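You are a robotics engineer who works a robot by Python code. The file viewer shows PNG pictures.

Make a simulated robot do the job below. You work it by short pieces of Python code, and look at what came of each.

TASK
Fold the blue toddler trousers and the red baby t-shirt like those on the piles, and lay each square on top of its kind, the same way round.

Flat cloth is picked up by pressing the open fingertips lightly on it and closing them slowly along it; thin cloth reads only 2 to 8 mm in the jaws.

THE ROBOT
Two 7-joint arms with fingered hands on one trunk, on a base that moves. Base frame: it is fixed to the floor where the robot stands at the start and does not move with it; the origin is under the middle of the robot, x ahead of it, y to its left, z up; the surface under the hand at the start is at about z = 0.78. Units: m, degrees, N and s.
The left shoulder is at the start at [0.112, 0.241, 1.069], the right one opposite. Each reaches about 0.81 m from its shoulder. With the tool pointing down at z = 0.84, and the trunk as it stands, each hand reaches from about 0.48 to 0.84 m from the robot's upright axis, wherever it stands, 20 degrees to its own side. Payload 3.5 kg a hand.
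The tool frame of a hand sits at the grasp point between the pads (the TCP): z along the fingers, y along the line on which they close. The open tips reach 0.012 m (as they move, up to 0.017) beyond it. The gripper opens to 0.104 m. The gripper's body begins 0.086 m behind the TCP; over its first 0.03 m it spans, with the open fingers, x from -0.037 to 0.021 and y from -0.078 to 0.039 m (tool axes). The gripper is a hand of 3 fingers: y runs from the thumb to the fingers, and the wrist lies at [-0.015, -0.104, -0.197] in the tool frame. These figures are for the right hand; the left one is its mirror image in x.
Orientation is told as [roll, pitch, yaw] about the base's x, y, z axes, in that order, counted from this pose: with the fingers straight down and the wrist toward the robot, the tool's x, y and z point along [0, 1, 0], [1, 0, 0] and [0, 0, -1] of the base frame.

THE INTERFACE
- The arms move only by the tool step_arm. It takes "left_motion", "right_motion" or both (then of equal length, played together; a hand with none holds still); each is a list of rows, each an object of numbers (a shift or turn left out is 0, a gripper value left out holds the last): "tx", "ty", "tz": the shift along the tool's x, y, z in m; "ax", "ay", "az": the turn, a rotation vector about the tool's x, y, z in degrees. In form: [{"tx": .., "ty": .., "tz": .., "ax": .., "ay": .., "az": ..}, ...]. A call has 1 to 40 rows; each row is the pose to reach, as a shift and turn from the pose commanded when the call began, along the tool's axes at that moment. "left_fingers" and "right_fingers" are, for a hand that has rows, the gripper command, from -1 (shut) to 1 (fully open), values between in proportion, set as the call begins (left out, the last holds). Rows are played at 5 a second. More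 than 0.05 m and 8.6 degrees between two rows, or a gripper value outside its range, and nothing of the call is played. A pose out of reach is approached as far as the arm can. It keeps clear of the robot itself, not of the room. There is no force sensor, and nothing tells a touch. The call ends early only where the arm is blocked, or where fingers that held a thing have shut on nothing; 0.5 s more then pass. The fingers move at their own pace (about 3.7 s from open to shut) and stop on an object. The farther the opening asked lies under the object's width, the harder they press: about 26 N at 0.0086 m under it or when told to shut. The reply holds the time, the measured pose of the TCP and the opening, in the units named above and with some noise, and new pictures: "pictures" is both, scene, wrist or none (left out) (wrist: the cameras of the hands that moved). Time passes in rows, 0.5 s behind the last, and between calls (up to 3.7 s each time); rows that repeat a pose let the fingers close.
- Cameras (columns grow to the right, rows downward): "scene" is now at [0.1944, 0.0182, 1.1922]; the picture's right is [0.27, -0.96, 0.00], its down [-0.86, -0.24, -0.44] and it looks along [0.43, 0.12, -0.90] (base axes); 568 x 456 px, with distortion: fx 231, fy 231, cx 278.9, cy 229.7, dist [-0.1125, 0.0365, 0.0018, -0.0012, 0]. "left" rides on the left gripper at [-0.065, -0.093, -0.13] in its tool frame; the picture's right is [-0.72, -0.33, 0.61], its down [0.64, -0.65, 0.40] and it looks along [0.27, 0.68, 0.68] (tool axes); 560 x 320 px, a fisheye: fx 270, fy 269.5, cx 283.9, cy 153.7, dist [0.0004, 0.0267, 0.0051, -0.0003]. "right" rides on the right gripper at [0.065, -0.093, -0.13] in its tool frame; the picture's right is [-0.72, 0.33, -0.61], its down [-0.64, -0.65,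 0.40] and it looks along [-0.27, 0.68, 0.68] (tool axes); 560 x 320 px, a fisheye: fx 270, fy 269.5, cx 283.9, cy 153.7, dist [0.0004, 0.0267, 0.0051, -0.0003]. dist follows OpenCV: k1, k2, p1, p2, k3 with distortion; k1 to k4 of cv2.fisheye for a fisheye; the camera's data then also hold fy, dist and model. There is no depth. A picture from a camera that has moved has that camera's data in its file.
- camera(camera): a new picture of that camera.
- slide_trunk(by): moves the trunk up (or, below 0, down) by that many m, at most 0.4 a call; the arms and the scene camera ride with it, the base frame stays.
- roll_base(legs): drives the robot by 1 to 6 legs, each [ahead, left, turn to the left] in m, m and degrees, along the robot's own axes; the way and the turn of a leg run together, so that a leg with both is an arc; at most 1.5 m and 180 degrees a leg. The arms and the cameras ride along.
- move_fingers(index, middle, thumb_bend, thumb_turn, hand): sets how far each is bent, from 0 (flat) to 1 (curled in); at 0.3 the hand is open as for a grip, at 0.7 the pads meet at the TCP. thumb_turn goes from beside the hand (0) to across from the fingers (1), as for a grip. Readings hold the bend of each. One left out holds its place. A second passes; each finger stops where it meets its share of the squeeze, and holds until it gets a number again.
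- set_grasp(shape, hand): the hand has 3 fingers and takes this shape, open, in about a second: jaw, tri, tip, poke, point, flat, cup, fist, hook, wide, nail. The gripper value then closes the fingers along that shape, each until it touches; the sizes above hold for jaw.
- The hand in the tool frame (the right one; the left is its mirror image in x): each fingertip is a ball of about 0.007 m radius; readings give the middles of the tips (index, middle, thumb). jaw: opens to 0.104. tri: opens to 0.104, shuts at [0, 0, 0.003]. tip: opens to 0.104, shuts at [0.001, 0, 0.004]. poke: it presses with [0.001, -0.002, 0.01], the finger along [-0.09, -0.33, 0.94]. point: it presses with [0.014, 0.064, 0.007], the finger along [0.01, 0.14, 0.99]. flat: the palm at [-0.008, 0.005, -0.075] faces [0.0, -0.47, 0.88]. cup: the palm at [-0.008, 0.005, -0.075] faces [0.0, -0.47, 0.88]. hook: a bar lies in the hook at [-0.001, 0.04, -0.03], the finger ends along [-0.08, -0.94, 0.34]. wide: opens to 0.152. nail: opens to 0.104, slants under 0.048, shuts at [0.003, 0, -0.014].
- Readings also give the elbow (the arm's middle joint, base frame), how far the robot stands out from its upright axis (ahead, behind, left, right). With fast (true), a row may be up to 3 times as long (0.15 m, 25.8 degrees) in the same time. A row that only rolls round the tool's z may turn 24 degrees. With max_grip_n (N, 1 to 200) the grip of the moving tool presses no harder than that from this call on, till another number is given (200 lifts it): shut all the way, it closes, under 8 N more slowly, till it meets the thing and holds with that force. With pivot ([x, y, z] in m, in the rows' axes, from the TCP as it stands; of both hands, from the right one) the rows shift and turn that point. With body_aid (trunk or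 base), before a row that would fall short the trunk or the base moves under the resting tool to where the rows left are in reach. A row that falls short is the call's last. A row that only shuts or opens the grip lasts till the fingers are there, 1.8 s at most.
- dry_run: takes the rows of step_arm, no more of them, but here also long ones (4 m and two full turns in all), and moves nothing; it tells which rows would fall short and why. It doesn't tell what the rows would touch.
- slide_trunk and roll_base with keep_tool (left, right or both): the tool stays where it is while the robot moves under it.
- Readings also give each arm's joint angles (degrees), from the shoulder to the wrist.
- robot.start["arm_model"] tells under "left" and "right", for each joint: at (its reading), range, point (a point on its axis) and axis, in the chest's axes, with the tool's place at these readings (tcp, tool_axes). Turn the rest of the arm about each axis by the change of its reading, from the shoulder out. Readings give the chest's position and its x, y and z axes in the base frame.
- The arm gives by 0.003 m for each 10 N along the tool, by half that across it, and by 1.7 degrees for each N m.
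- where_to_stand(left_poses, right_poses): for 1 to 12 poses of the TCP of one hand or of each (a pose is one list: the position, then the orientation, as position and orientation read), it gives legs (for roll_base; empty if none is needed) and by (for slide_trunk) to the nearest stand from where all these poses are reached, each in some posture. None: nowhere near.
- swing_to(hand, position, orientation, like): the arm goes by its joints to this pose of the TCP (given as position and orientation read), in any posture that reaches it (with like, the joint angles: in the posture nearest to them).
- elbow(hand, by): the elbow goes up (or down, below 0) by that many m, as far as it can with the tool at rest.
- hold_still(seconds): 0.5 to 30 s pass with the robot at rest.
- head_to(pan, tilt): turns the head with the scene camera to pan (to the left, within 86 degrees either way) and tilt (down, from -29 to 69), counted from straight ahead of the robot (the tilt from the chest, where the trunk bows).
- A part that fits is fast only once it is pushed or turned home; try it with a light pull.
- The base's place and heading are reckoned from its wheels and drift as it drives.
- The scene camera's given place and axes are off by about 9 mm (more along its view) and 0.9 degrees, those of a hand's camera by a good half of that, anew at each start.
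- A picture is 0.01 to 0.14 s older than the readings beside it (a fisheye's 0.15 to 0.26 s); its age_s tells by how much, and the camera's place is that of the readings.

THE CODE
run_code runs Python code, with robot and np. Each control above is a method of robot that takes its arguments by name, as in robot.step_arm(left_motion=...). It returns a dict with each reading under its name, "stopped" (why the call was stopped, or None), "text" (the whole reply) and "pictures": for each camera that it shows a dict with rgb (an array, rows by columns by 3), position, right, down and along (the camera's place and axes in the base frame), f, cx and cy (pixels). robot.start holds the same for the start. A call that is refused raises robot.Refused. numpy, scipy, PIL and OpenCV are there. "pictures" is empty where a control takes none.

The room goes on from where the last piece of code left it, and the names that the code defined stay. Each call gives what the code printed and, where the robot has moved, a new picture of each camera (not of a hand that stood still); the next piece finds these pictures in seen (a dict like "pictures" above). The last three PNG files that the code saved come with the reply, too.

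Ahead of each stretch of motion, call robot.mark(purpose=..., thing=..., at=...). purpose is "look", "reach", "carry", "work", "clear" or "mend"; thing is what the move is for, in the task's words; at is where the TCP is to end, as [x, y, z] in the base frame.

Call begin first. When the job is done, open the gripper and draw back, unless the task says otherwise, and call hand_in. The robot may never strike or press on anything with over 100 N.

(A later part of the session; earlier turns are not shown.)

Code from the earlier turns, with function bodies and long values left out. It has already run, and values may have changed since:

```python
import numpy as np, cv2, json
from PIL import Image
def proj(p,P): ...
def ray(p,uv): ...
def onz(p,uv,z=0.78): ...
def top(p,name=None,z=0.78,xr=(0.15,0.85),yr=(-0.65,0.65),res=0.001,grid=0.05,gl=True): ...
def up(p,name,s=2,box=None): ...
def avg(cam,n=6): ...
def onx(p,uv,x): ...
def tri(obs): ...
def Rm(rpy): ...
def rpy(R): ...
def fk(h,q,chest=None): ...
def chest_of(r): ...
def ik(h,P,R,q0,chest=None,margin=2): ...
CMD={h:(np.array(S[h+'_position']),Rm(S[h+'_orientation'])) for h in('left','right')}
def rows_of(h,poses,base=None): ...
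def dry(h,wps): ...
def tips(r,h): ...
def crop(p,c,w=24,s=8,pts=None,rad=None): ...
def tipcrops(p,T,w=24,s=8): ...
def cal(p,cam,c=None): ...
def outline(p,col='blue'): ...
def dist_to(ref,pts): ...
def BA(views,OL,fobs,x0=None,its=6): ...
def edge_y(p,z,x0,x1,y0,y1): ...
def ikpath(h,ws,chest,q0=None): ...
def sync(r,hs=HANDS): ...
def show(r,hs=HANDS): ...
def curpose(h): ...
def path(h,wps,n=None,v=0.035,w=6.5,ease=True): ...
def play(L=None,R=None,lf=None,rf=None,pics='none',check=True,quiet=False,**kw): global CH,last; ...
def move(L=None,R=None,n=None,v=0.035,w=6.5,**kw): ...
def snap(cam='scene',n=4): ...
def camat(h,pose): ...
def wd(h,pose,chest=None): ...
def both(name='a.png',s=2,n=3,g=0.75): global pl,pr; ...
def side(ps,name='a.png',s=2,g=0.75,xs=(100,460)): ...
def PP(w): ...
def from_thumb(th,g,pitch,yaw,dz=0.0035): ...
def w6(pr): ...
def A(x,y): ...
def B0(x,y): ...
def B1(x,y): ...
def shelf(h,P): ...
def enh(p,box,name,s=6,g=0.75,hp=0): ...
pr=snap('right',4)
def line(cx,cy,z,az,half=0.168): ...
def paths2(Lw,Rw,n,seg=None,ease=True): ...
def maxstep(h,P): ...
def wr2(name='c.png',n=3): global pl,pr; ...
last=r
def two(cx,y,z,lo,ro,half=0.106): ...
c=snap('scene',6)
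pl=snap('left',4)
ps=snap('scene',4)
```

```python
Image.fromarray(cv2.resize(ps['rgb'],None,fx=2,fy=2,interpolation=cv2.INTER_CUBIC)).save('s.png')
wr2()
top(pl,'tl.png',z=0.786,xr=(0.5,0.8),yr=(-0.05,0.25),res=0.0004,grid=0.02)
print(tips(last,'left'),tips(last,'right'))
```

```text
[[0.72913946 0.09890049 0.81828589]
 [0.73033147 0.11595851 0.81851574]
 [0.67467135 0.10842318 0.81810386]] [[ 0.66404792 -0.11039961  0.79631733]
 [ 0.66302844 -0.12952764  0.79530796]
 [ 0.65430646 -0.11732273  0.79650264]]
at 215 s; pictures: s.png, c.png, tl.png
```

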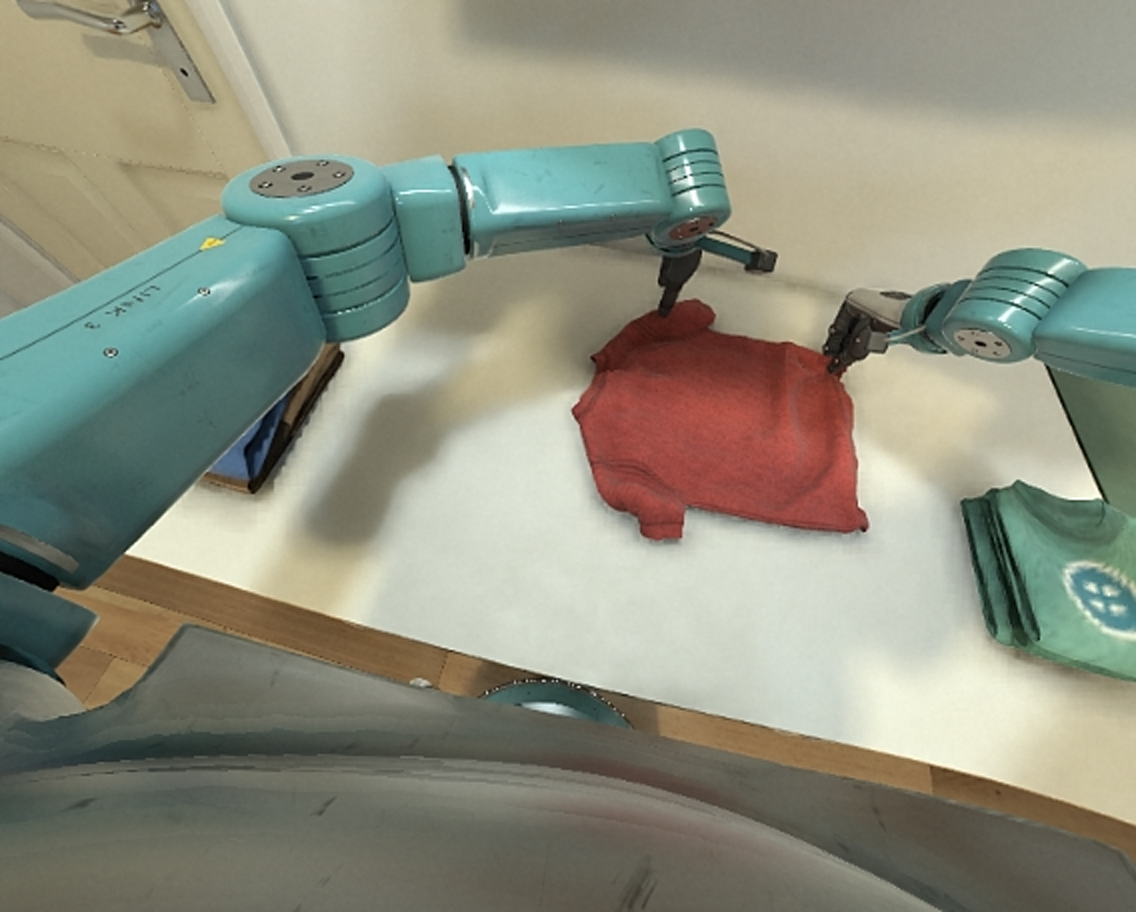

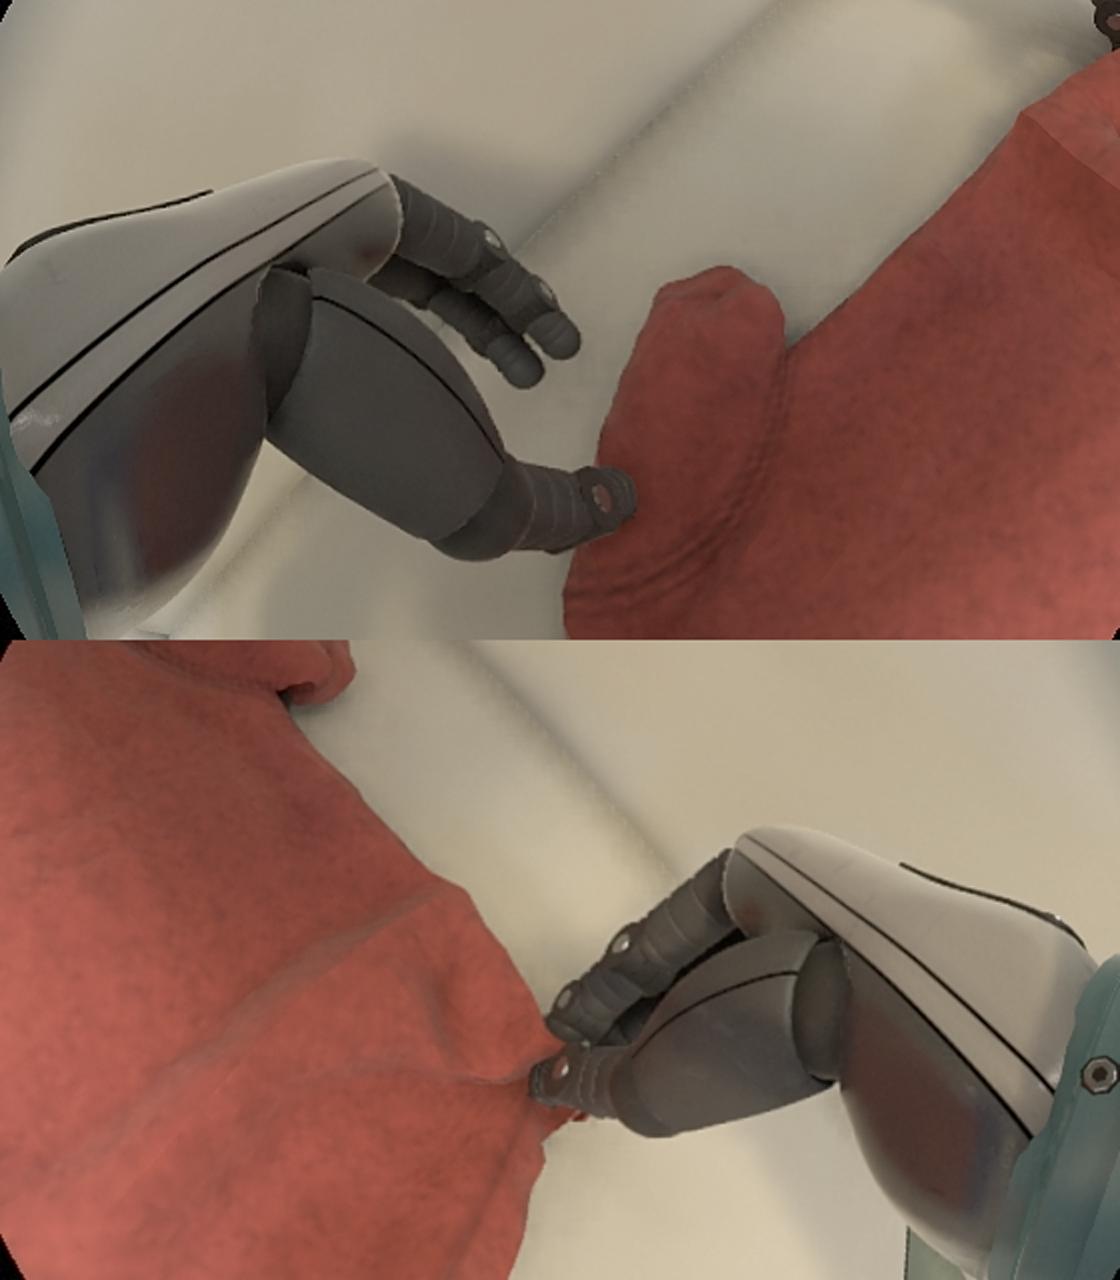

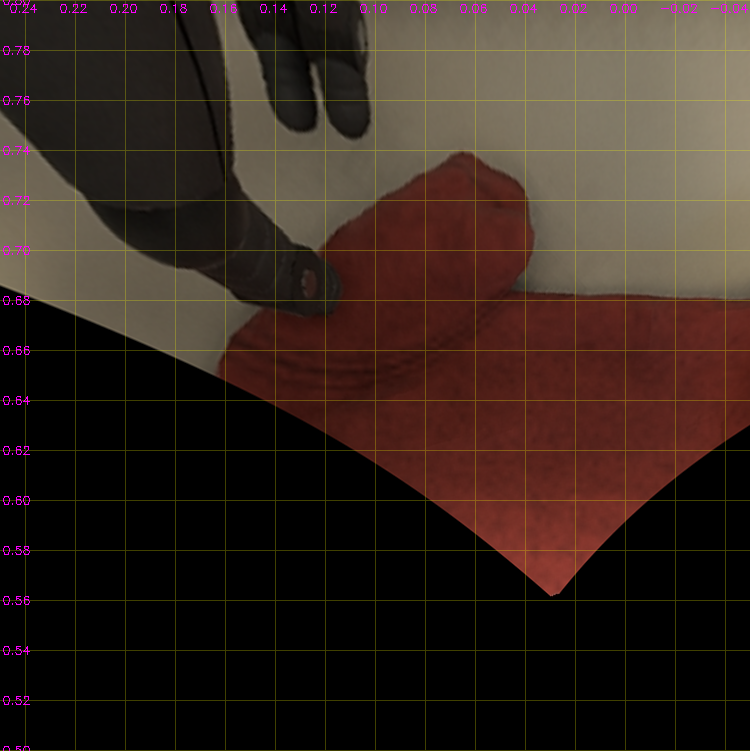

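```python
robot.mark(purpose='reach',thing='red baby t-shirt (far sleeve)',at=[0.684,0.106,0.792])
move(L=[[0.699,0.105,0.794,0,0,-4]],n=4)
P=path('left',[[0.684,0.106,0.7925,0,0,-4]],8,ease=False)
play(L=P,lf=-1)
wr2()
ps=snap('scene',3)
top(ps,'top.png',z=0.785,xr=(0.3,0.8),yr=(-0.25,0.3),res=0.0007)
```

```text
t 216.4 stopped None
  left [0.6992, 0.1042, 0.7939] [0.1, -0.2, -4.0] w 0.0416 bend [0.54, 0.54, 0.54, 1.0] err [ 0.2 -0.8 -0.1]
     tips [[0.7262, 0.0965, 0.7909], [0.7274, 0.1136, 0.7911], [0.6718, 0.106, 0.7907]] q [90.7, -1.4, -90.4, 56.0, 46.3, -63.4, 64.2]
t 218.5 stopped None
  left [0.6844, 0.1049, 0.7945] [0.1, -0.3, -4.0] w 0.0 bend [0.68, 0.7, 0.69, 1.0] err [ 0.4 -1.1  2. ]
     tips [[0.6876, 0.0978, 0.7897], [0.6919, 0.1156, 0.7899], [0.6722, 0.1056, 0.7902]] q [91.2, 0.9, -92.2, 62.3, 45.9, -65.2, 68.3]
at 219 s; pictures: scene, left, c.png, top.png
```

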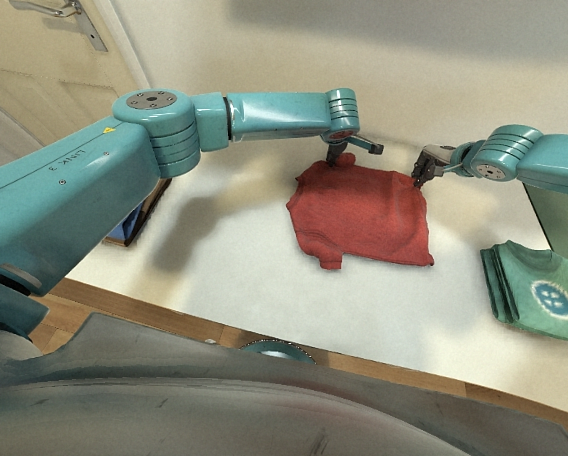

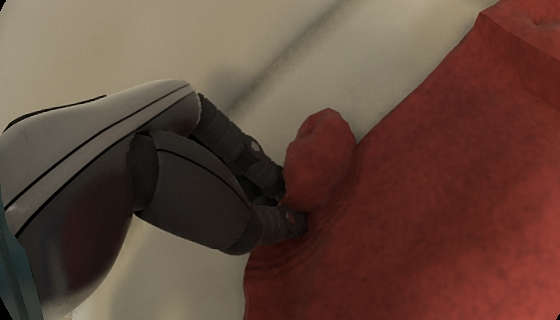

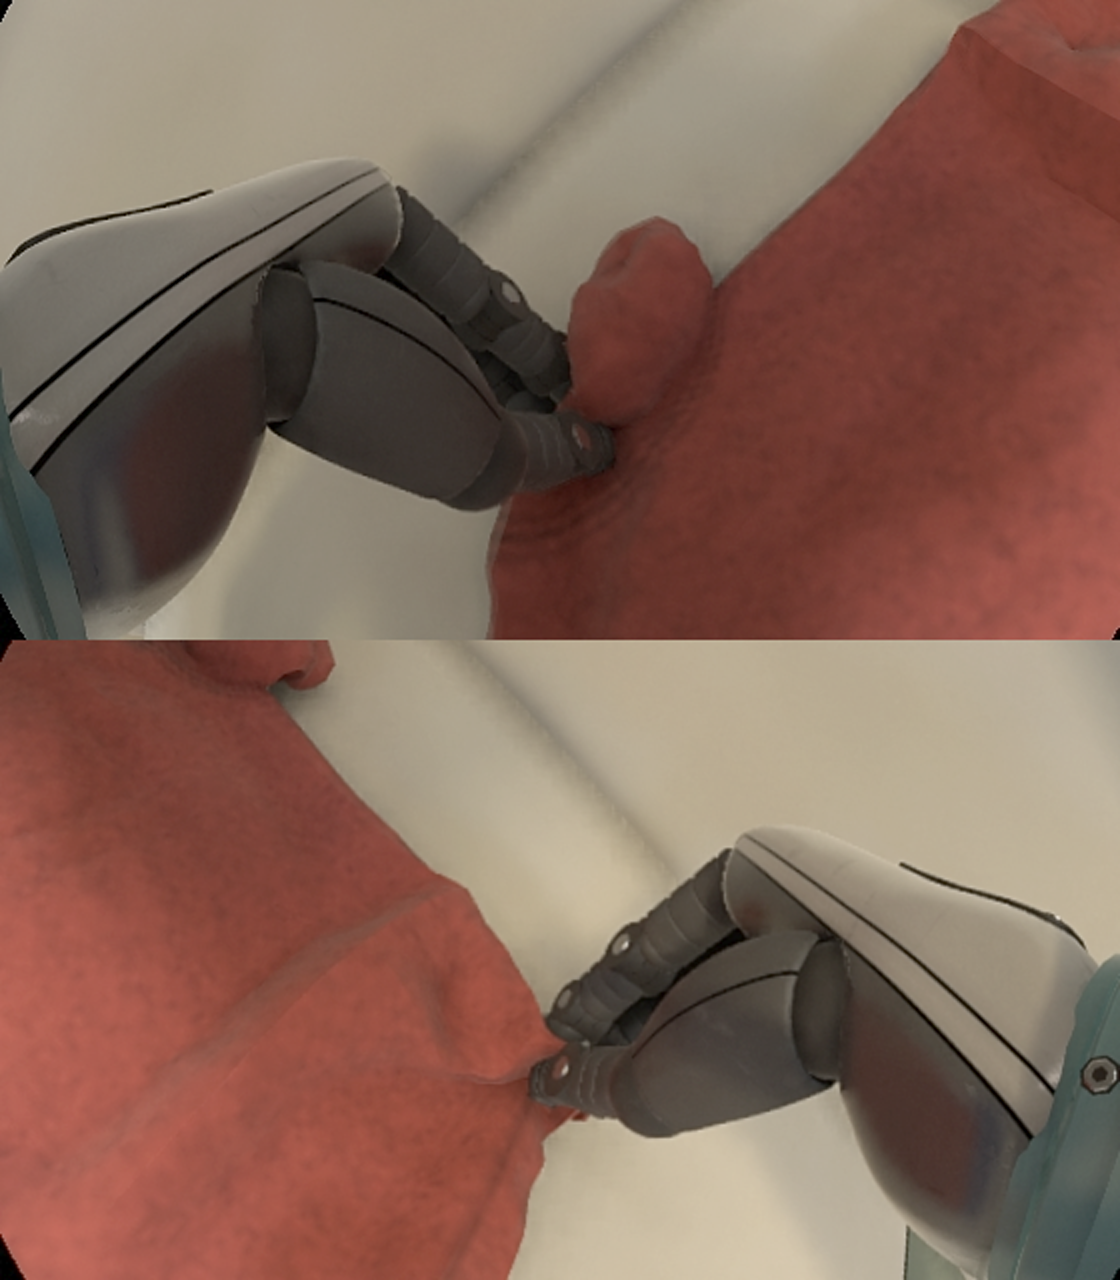

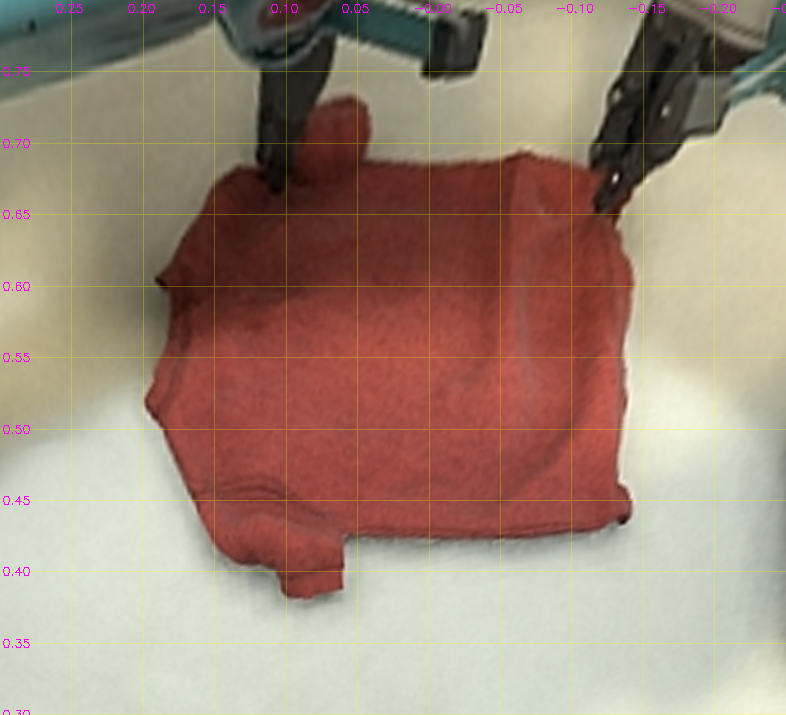

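```python
robot.mark(purpose='work',thing='red baby t-shirt (fold the far side in)',at=[0.594,0.108,0.81])
Lw=[[0.672,0.107,0.822,0,-6,-4],[0.640,0.108,0.843,0,-16,-4],[0.610,0.108,0.832,0,-25,-4],[0.592,0.108,0.812,0,-30,-4]]
Rw=[[0.655,-0.118,0.817,0,-8,8],[0.634,-0.118,0.828,0,-17,8],[0.613,-0.117,0.821,0,-25,8],[0.600,-0.116,0.807,0,-30,8]]
L,R=paths2(Lw,Rw,14)
print(maxstep('left',L),maxstep('right',R),shelf('left',L),shelf('right',R),wd('left',Lw[-1]),wd('right',Rw[-1]))
play(L,R)
wr2()
ps=snap('scene',3)
top(ps,'top.png',z=0.785,xr=(0.3,0.8),yr=(-0.25,0.3),res=0.0007)
```

```text
(np.float64(0.015), np.float64(4.1)) (np.float64(0.01), np.float64(3.6)) 0.06 0.078 0.403 0.336
t 222.4 stopped None
  left [0.5917, 0.1068, 0.8121] [0.2, -29.9, -4.2] w 0.0 bend [0.67, 0.71, 0.69, 1.0] err [-0.3 -1.2  0.1]
     tips [[0.5987, 0.0995, 0.8101], [0.5971, 0.1148, 0.8106], [0.5843, 0.1066, 0.8047]] q [87.5, 9.5, -106.2, 104.0, 3.6, -89.4, 104.5]
  right [0.6004, -0.1159, 0.8074] [0.0, -30.0, 7.8] w 0.0 bend [0.7, 0.71, 0.7, 1.0] err [0.4 0.1 0.4]
     tips [[0.604, -0.1087, 0.8057], [0.6051, -0.1274, 0.803], [0.5962, -0.1161, 0.8013]] q [87.3, 66.0, -107.8, 121.2, -13.0, -48.8, 101.6]
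at 222 s; pictures: scene, right, left, c.png, top.png
```

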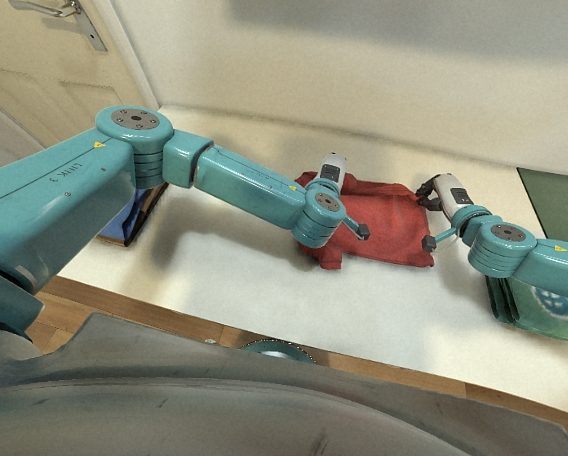

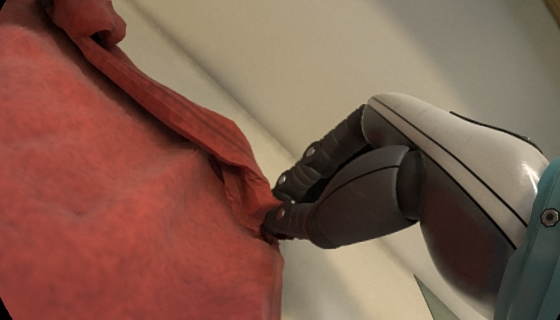

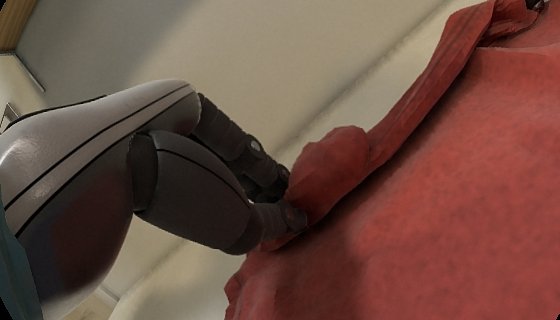

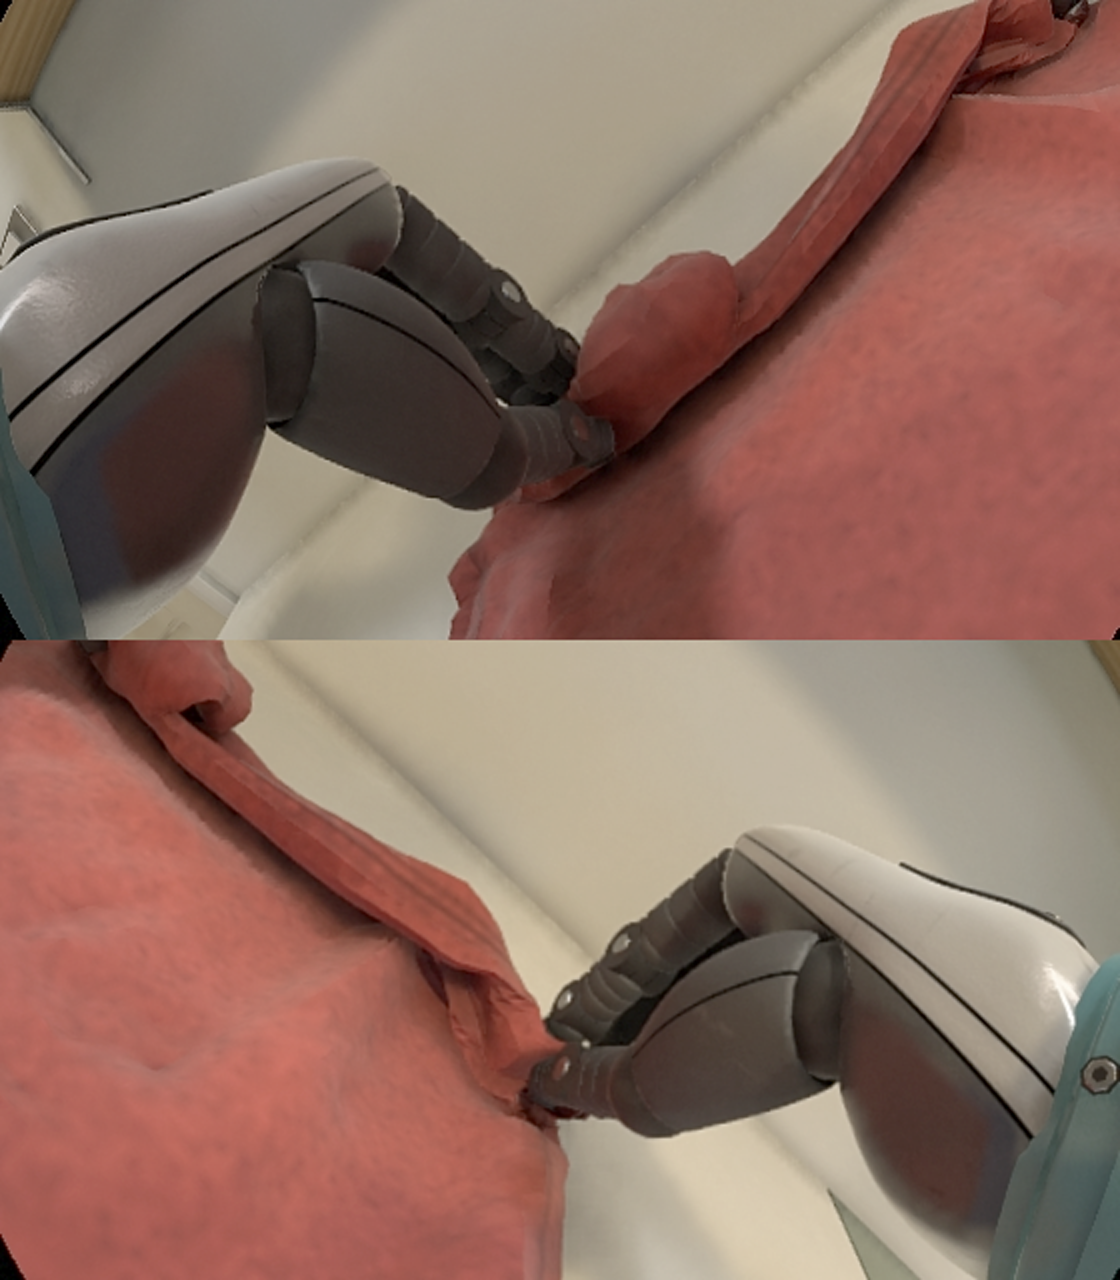

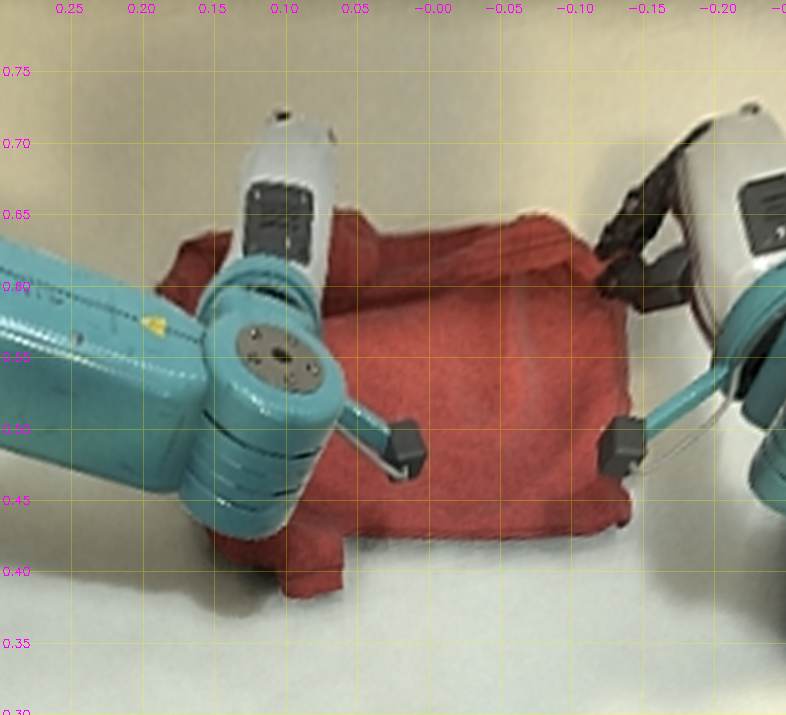

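```python
ims=[]
for p in (ps,pl,pr):
    im=top(p,None,z=0.80,xr=(0.53,0.70),yr=(-0.16,0.22),res=0.0004,grid=0.02)
    ims.append((255*(im/255.)**0.75).astype(np.uint8)); print(p['position'])
Image.fromarray(np.vstack(ims)).save('t3.png')
```

```text
[0.2095066  0.15874632 1.22685144]
[0.44710374 0.05286399 0.87105376]
[ 0.44523806 -0.069519    0.87236229]
at 222 s; pictures: t3.png
```

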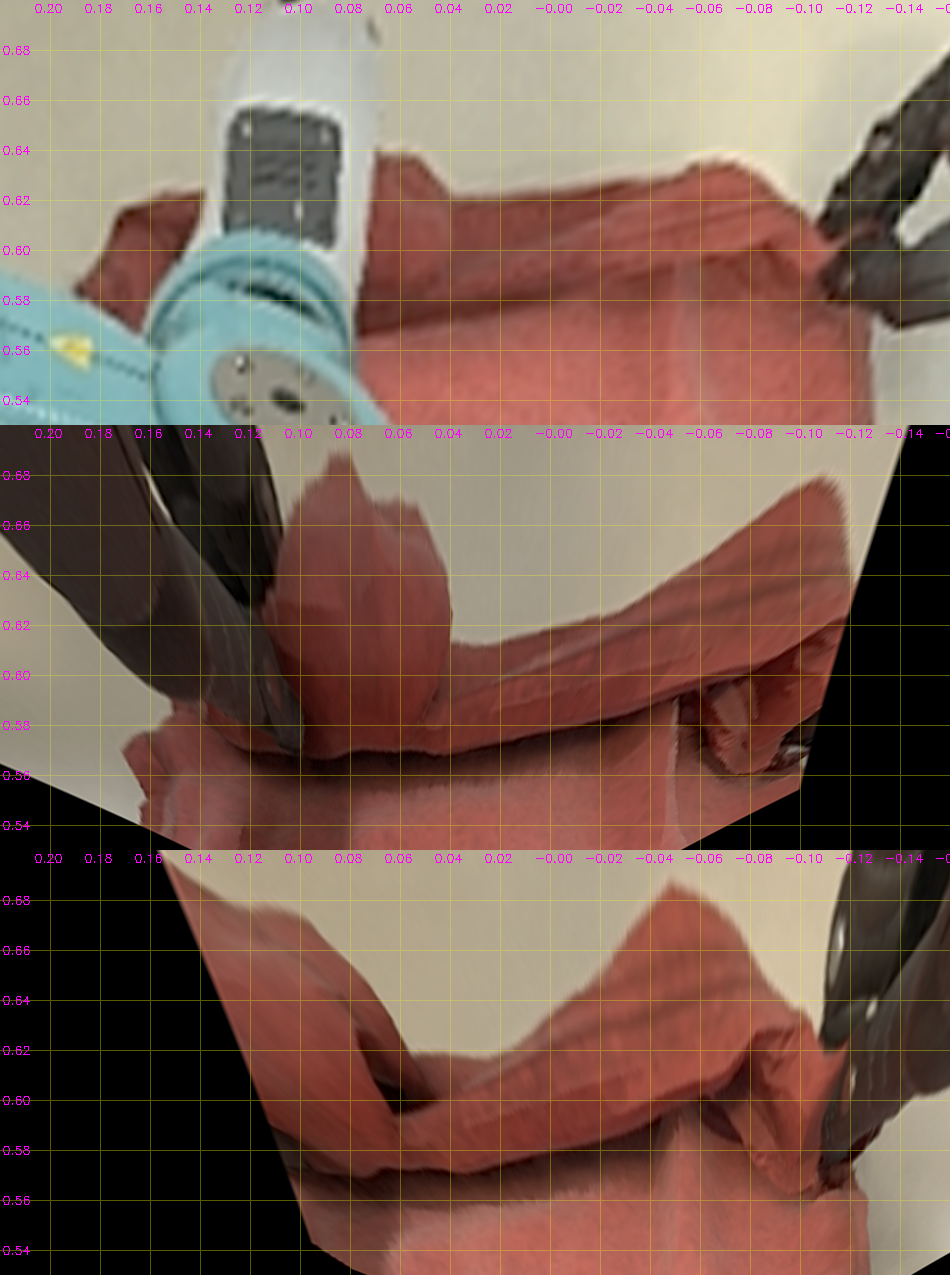

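```python
robot.mark(purpose='clear',thing='red baby t-shirt (let go of the far side)',at=[0.50,0.11,0.835])
Lw=[[0.577,0.106,0.812,0,-20,-4],[0.540,0.098,0.811,0,-8,-4],[0.515,0.098,0.818,0,-3,-6],[0.49,0.108,0.845,0,0,-8]]
Rw=[[0.583,-0.115,0.808,0,-19,8],[0.553,-0.110,0.808,0,-6,10],[0.532,-0.108,0.816,0,-2,13],[0.505,-0.112,0.845,0,0,17]]
L,R=paths2(Lw,Rw,16,seg=[4,5,3,4])
print(maxstep('left',L),maxstep('right',R),shelf('left',L),shelf('right',R),wd('left',Lw[-1]),wd('right',Rw[-1]))
play(L,R,lf=-0.2,rf=-0.2)
wr2()
ps=snap('scene',3)
top(ps,'top.png',z=0.79,xr=(0.3,0.8),yr=(-0.25,0.3),res=0.0007)
```

```text
(np.float64(0.013), np.float64(3.8)) (np.float64(0.011), np.float64(4.3)) 0.17 0.159 0.359 0.289
t 226.0 stopped None
  left [0.4898, 0.1067, 0.8449] [-0.2, -0.1, -7.7] w 0.0416 bend [0.54, 0.54, 0.55, 1.0] err [-0.2 -1.3 -0.1]
     tips [[0.5167, 0.0964, 0.841], [0.5185, 0.1135, 0.84], [0.4608, 0.1103, 0.8426]] q [91.3, 11.5, -90.1, 115.5, 41.4, -95.7, 93.3]
  right [0.5047, -0.1112, 0.8451] [0.0, -0.1, 16.9] w 0.0407 bend [0.54, 0.54, 0.54, 1.0] err [-0.3  0.8  0.1]
     tips [[0.5301, -0.0967, 0.8407], [0.534, -0.1138, 0.841], [0.4769, -0.1188, 0.8419]] q [116.2, 71.4, -117.0, 132.3, 51.5, -52.4, 58.0]
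at 226 s; pictures: scene, right, left, c.png, top.png
```

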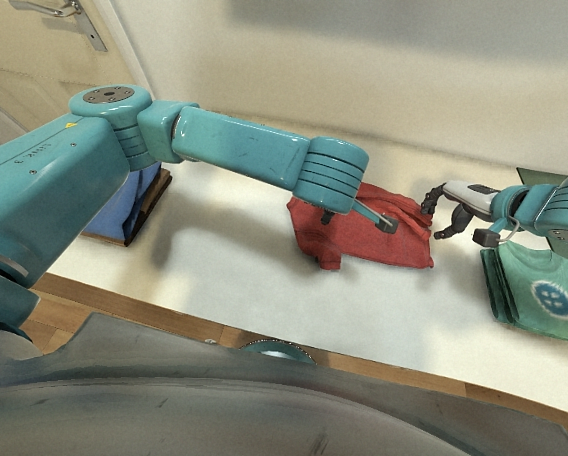

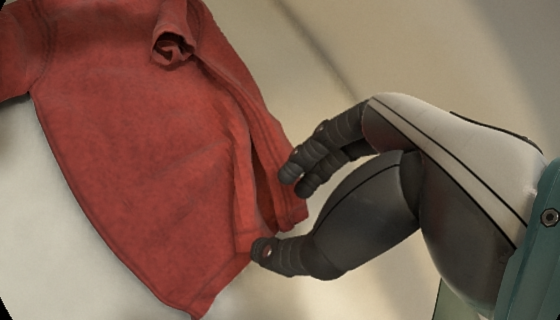

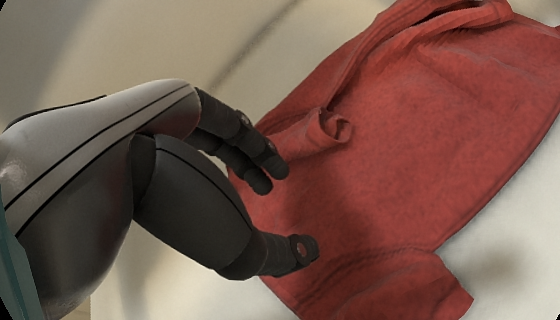

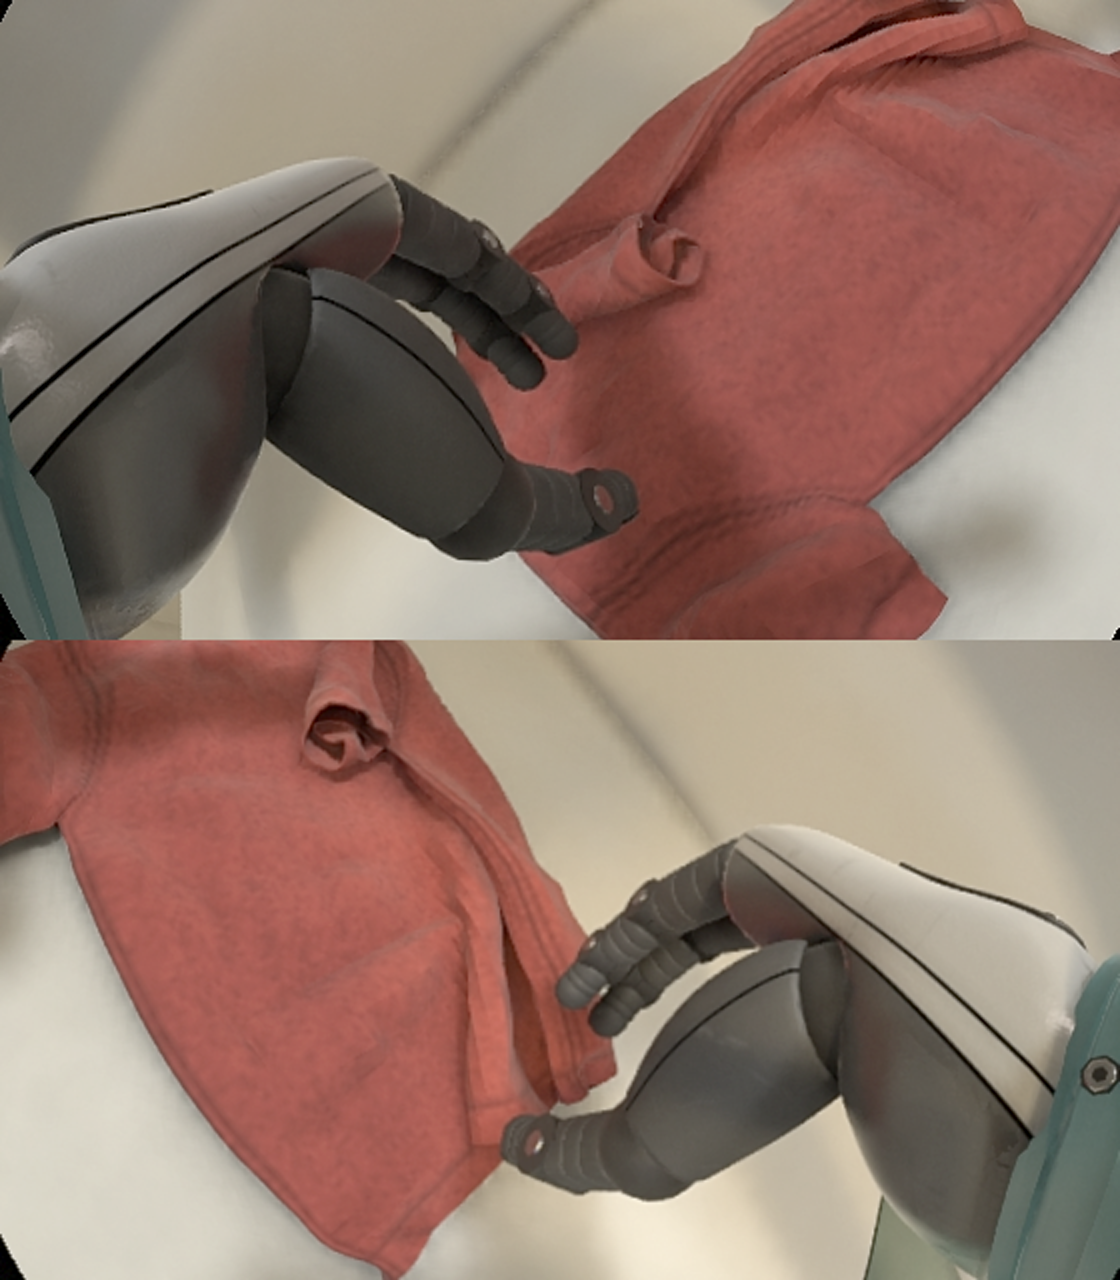

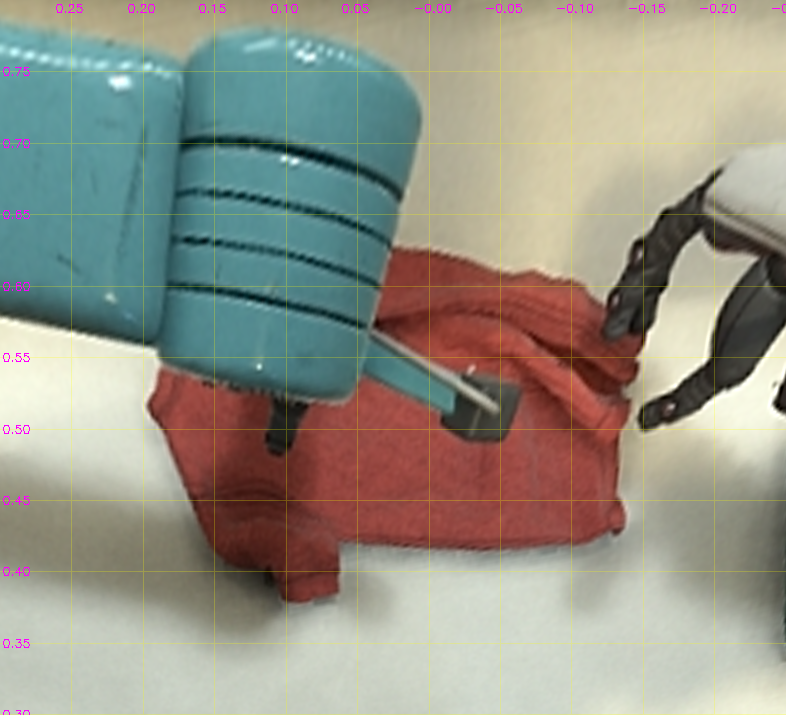

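```python
ims=[]
for p in (ps,pl,pr):
    im=top(p,None,z=0.79,xr=(0.36,0.68),yr=(-0.2,0.24),res=0.0006,grid=0.02)
    ims.append((255*(im/255.)**0.75).astype(np.uint8)); print(p['position'])
Image.fromarray(np.vstack(ims)).save('t3.png')
enh(pr,(130,0,350,320),'e.png',s=4)
```

```text
[0.20930606 0.15874593 1.22715114]
[0.38961863 0.05624522 0.96643228]
[ 0.39357169 -0.07478442  0.9748703 ]
at 226 s; pictures: t3.png, e.png
```

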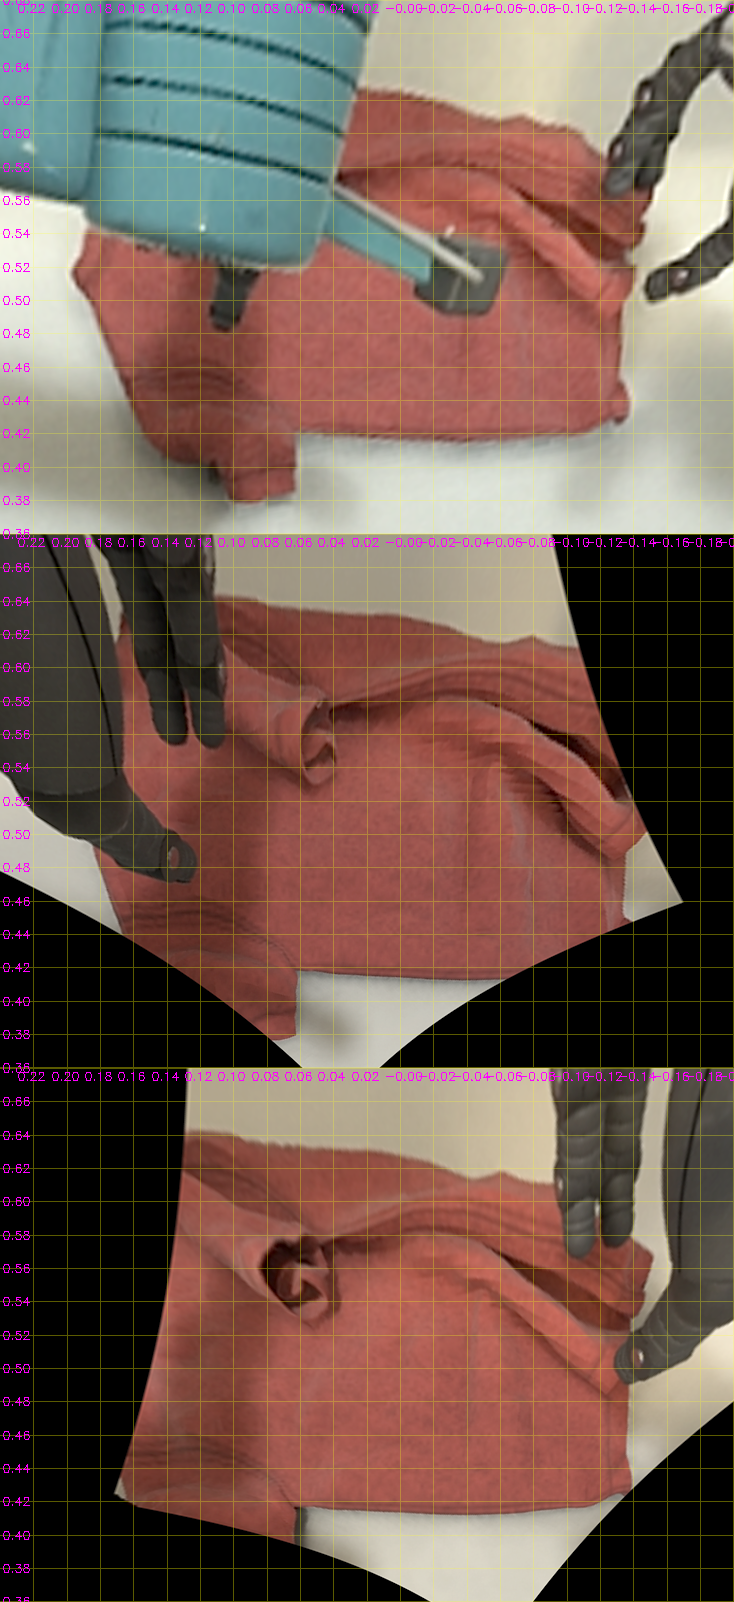

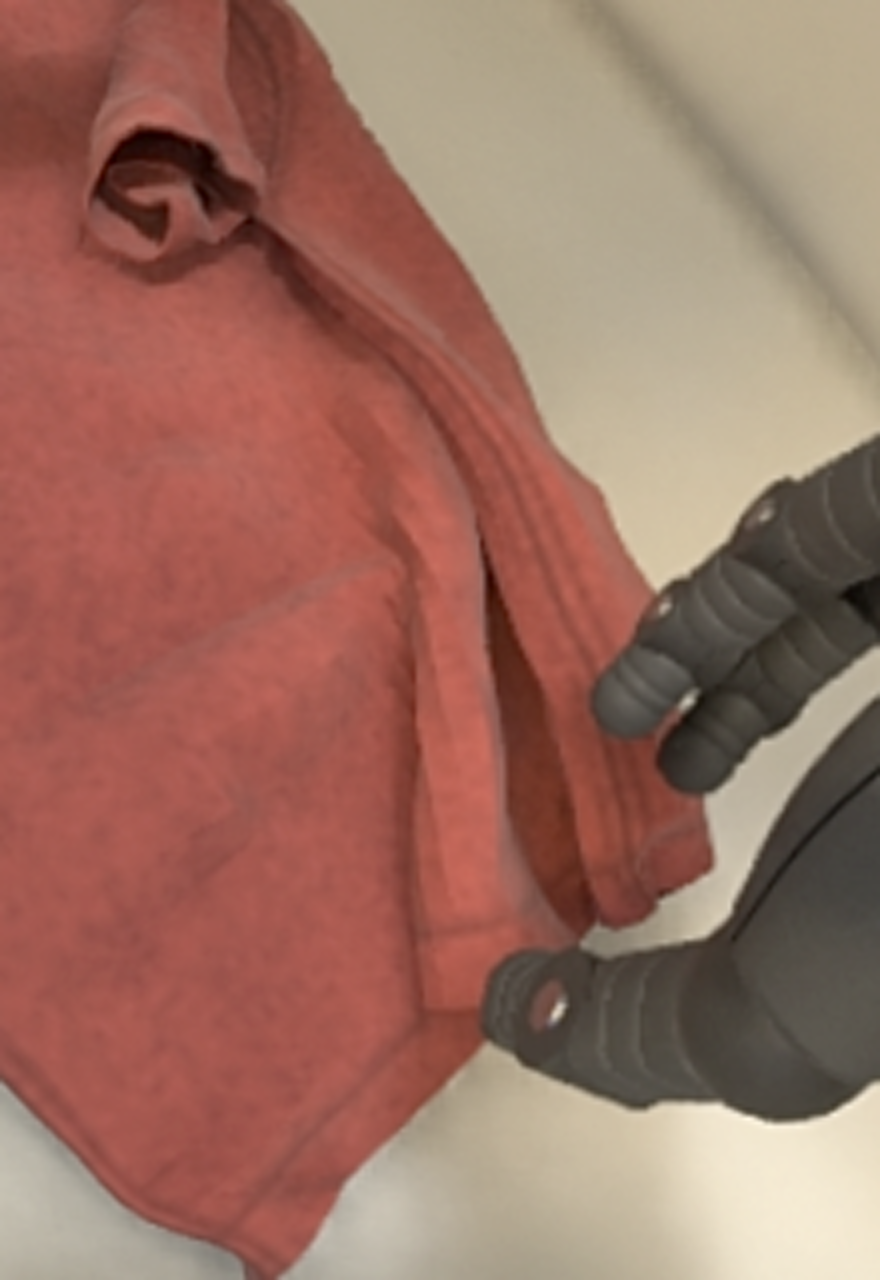

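```python
robot.mark(purpose='mend',thing='red baby t-shirt (pleat at the hem)',at=[0.566,-0.108,0.815])
th=from_thumb([0.538,-0.113,0.812],0.058,-10,10)
print(w6(th))
Lw=[[0.45,0.118,0.842,0,0,-10],[0.412,0.126,0.820,0,0,-12]]
Rw=[[0.54,-0.110,0.838,0,-6,13],w6(th)]
L,R=paths2(Lw,Rw,7)
print(maxstep('left',L),maxstep('right',R),wd('left',Lw[-1]),wd('right',Rw[-1]))
play(L,R)
wr2()
a=top(pl,None,z=0.787,xr=(0.34,0.54),yr=(0.0,0.22),res=0.0004,grid=0.02)
b=top(pr,None,z=0.79,xr=(0.46,0.66),yr=(-0.2,0.02),res=0.0004,grid=0.02)
Image.fromarray((255*(np.hstack([a,b])/255.)**0.7).astype(np.uint8)).save('t3.png')
```

```text
[np.float64(0.5655270077505758), np.float64(-0.10814624583540247), np.float64(0.8204826242878837), np.float64(-7.951386703658792e-16), np.float64(-10.000000000000002), np.float64(9.999999999999998)]
(np.float64(0.018), np.float64(0.9)) (np.float64(0.014), np.float64(2.8)) 0.295 0.321
t 227.9 stopped None
  left [0.4118, 0.1253, 0.8197] [0.1, -0.3, -11.9] w 0.0416 bend [0.54, 0.54, 0.55, 1.0] err [-0.2 -0.7 -0.3]
     tips [[0.4379, 0.1131, 0.8158], [0.4409, 0.13, 0.815], [0.3832, 0.131, 0.8172]] q [87.9, 12.5, -96.3, 130.8, 36.1, -102.2, 101.9]
  right [0.5656, -0.1077, 0.8203] [0.1, -9.9, 10.1] w 0.0407 bend [0.54, 0.54, 0.54, 1.0] err [ 0.1  0.4 -0.2]
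     tips [[0.5928, -0.0962, 0.8209], [0.5947, -0.1137, 0.8209], [0.5381, -0.1118, 0.8123]] q [105.8, 65.4, -114.1, 124.7, 29.7, -49.2, 76.4]
at 228 s; pictures: scene, right, left, c.png, t3.png
```

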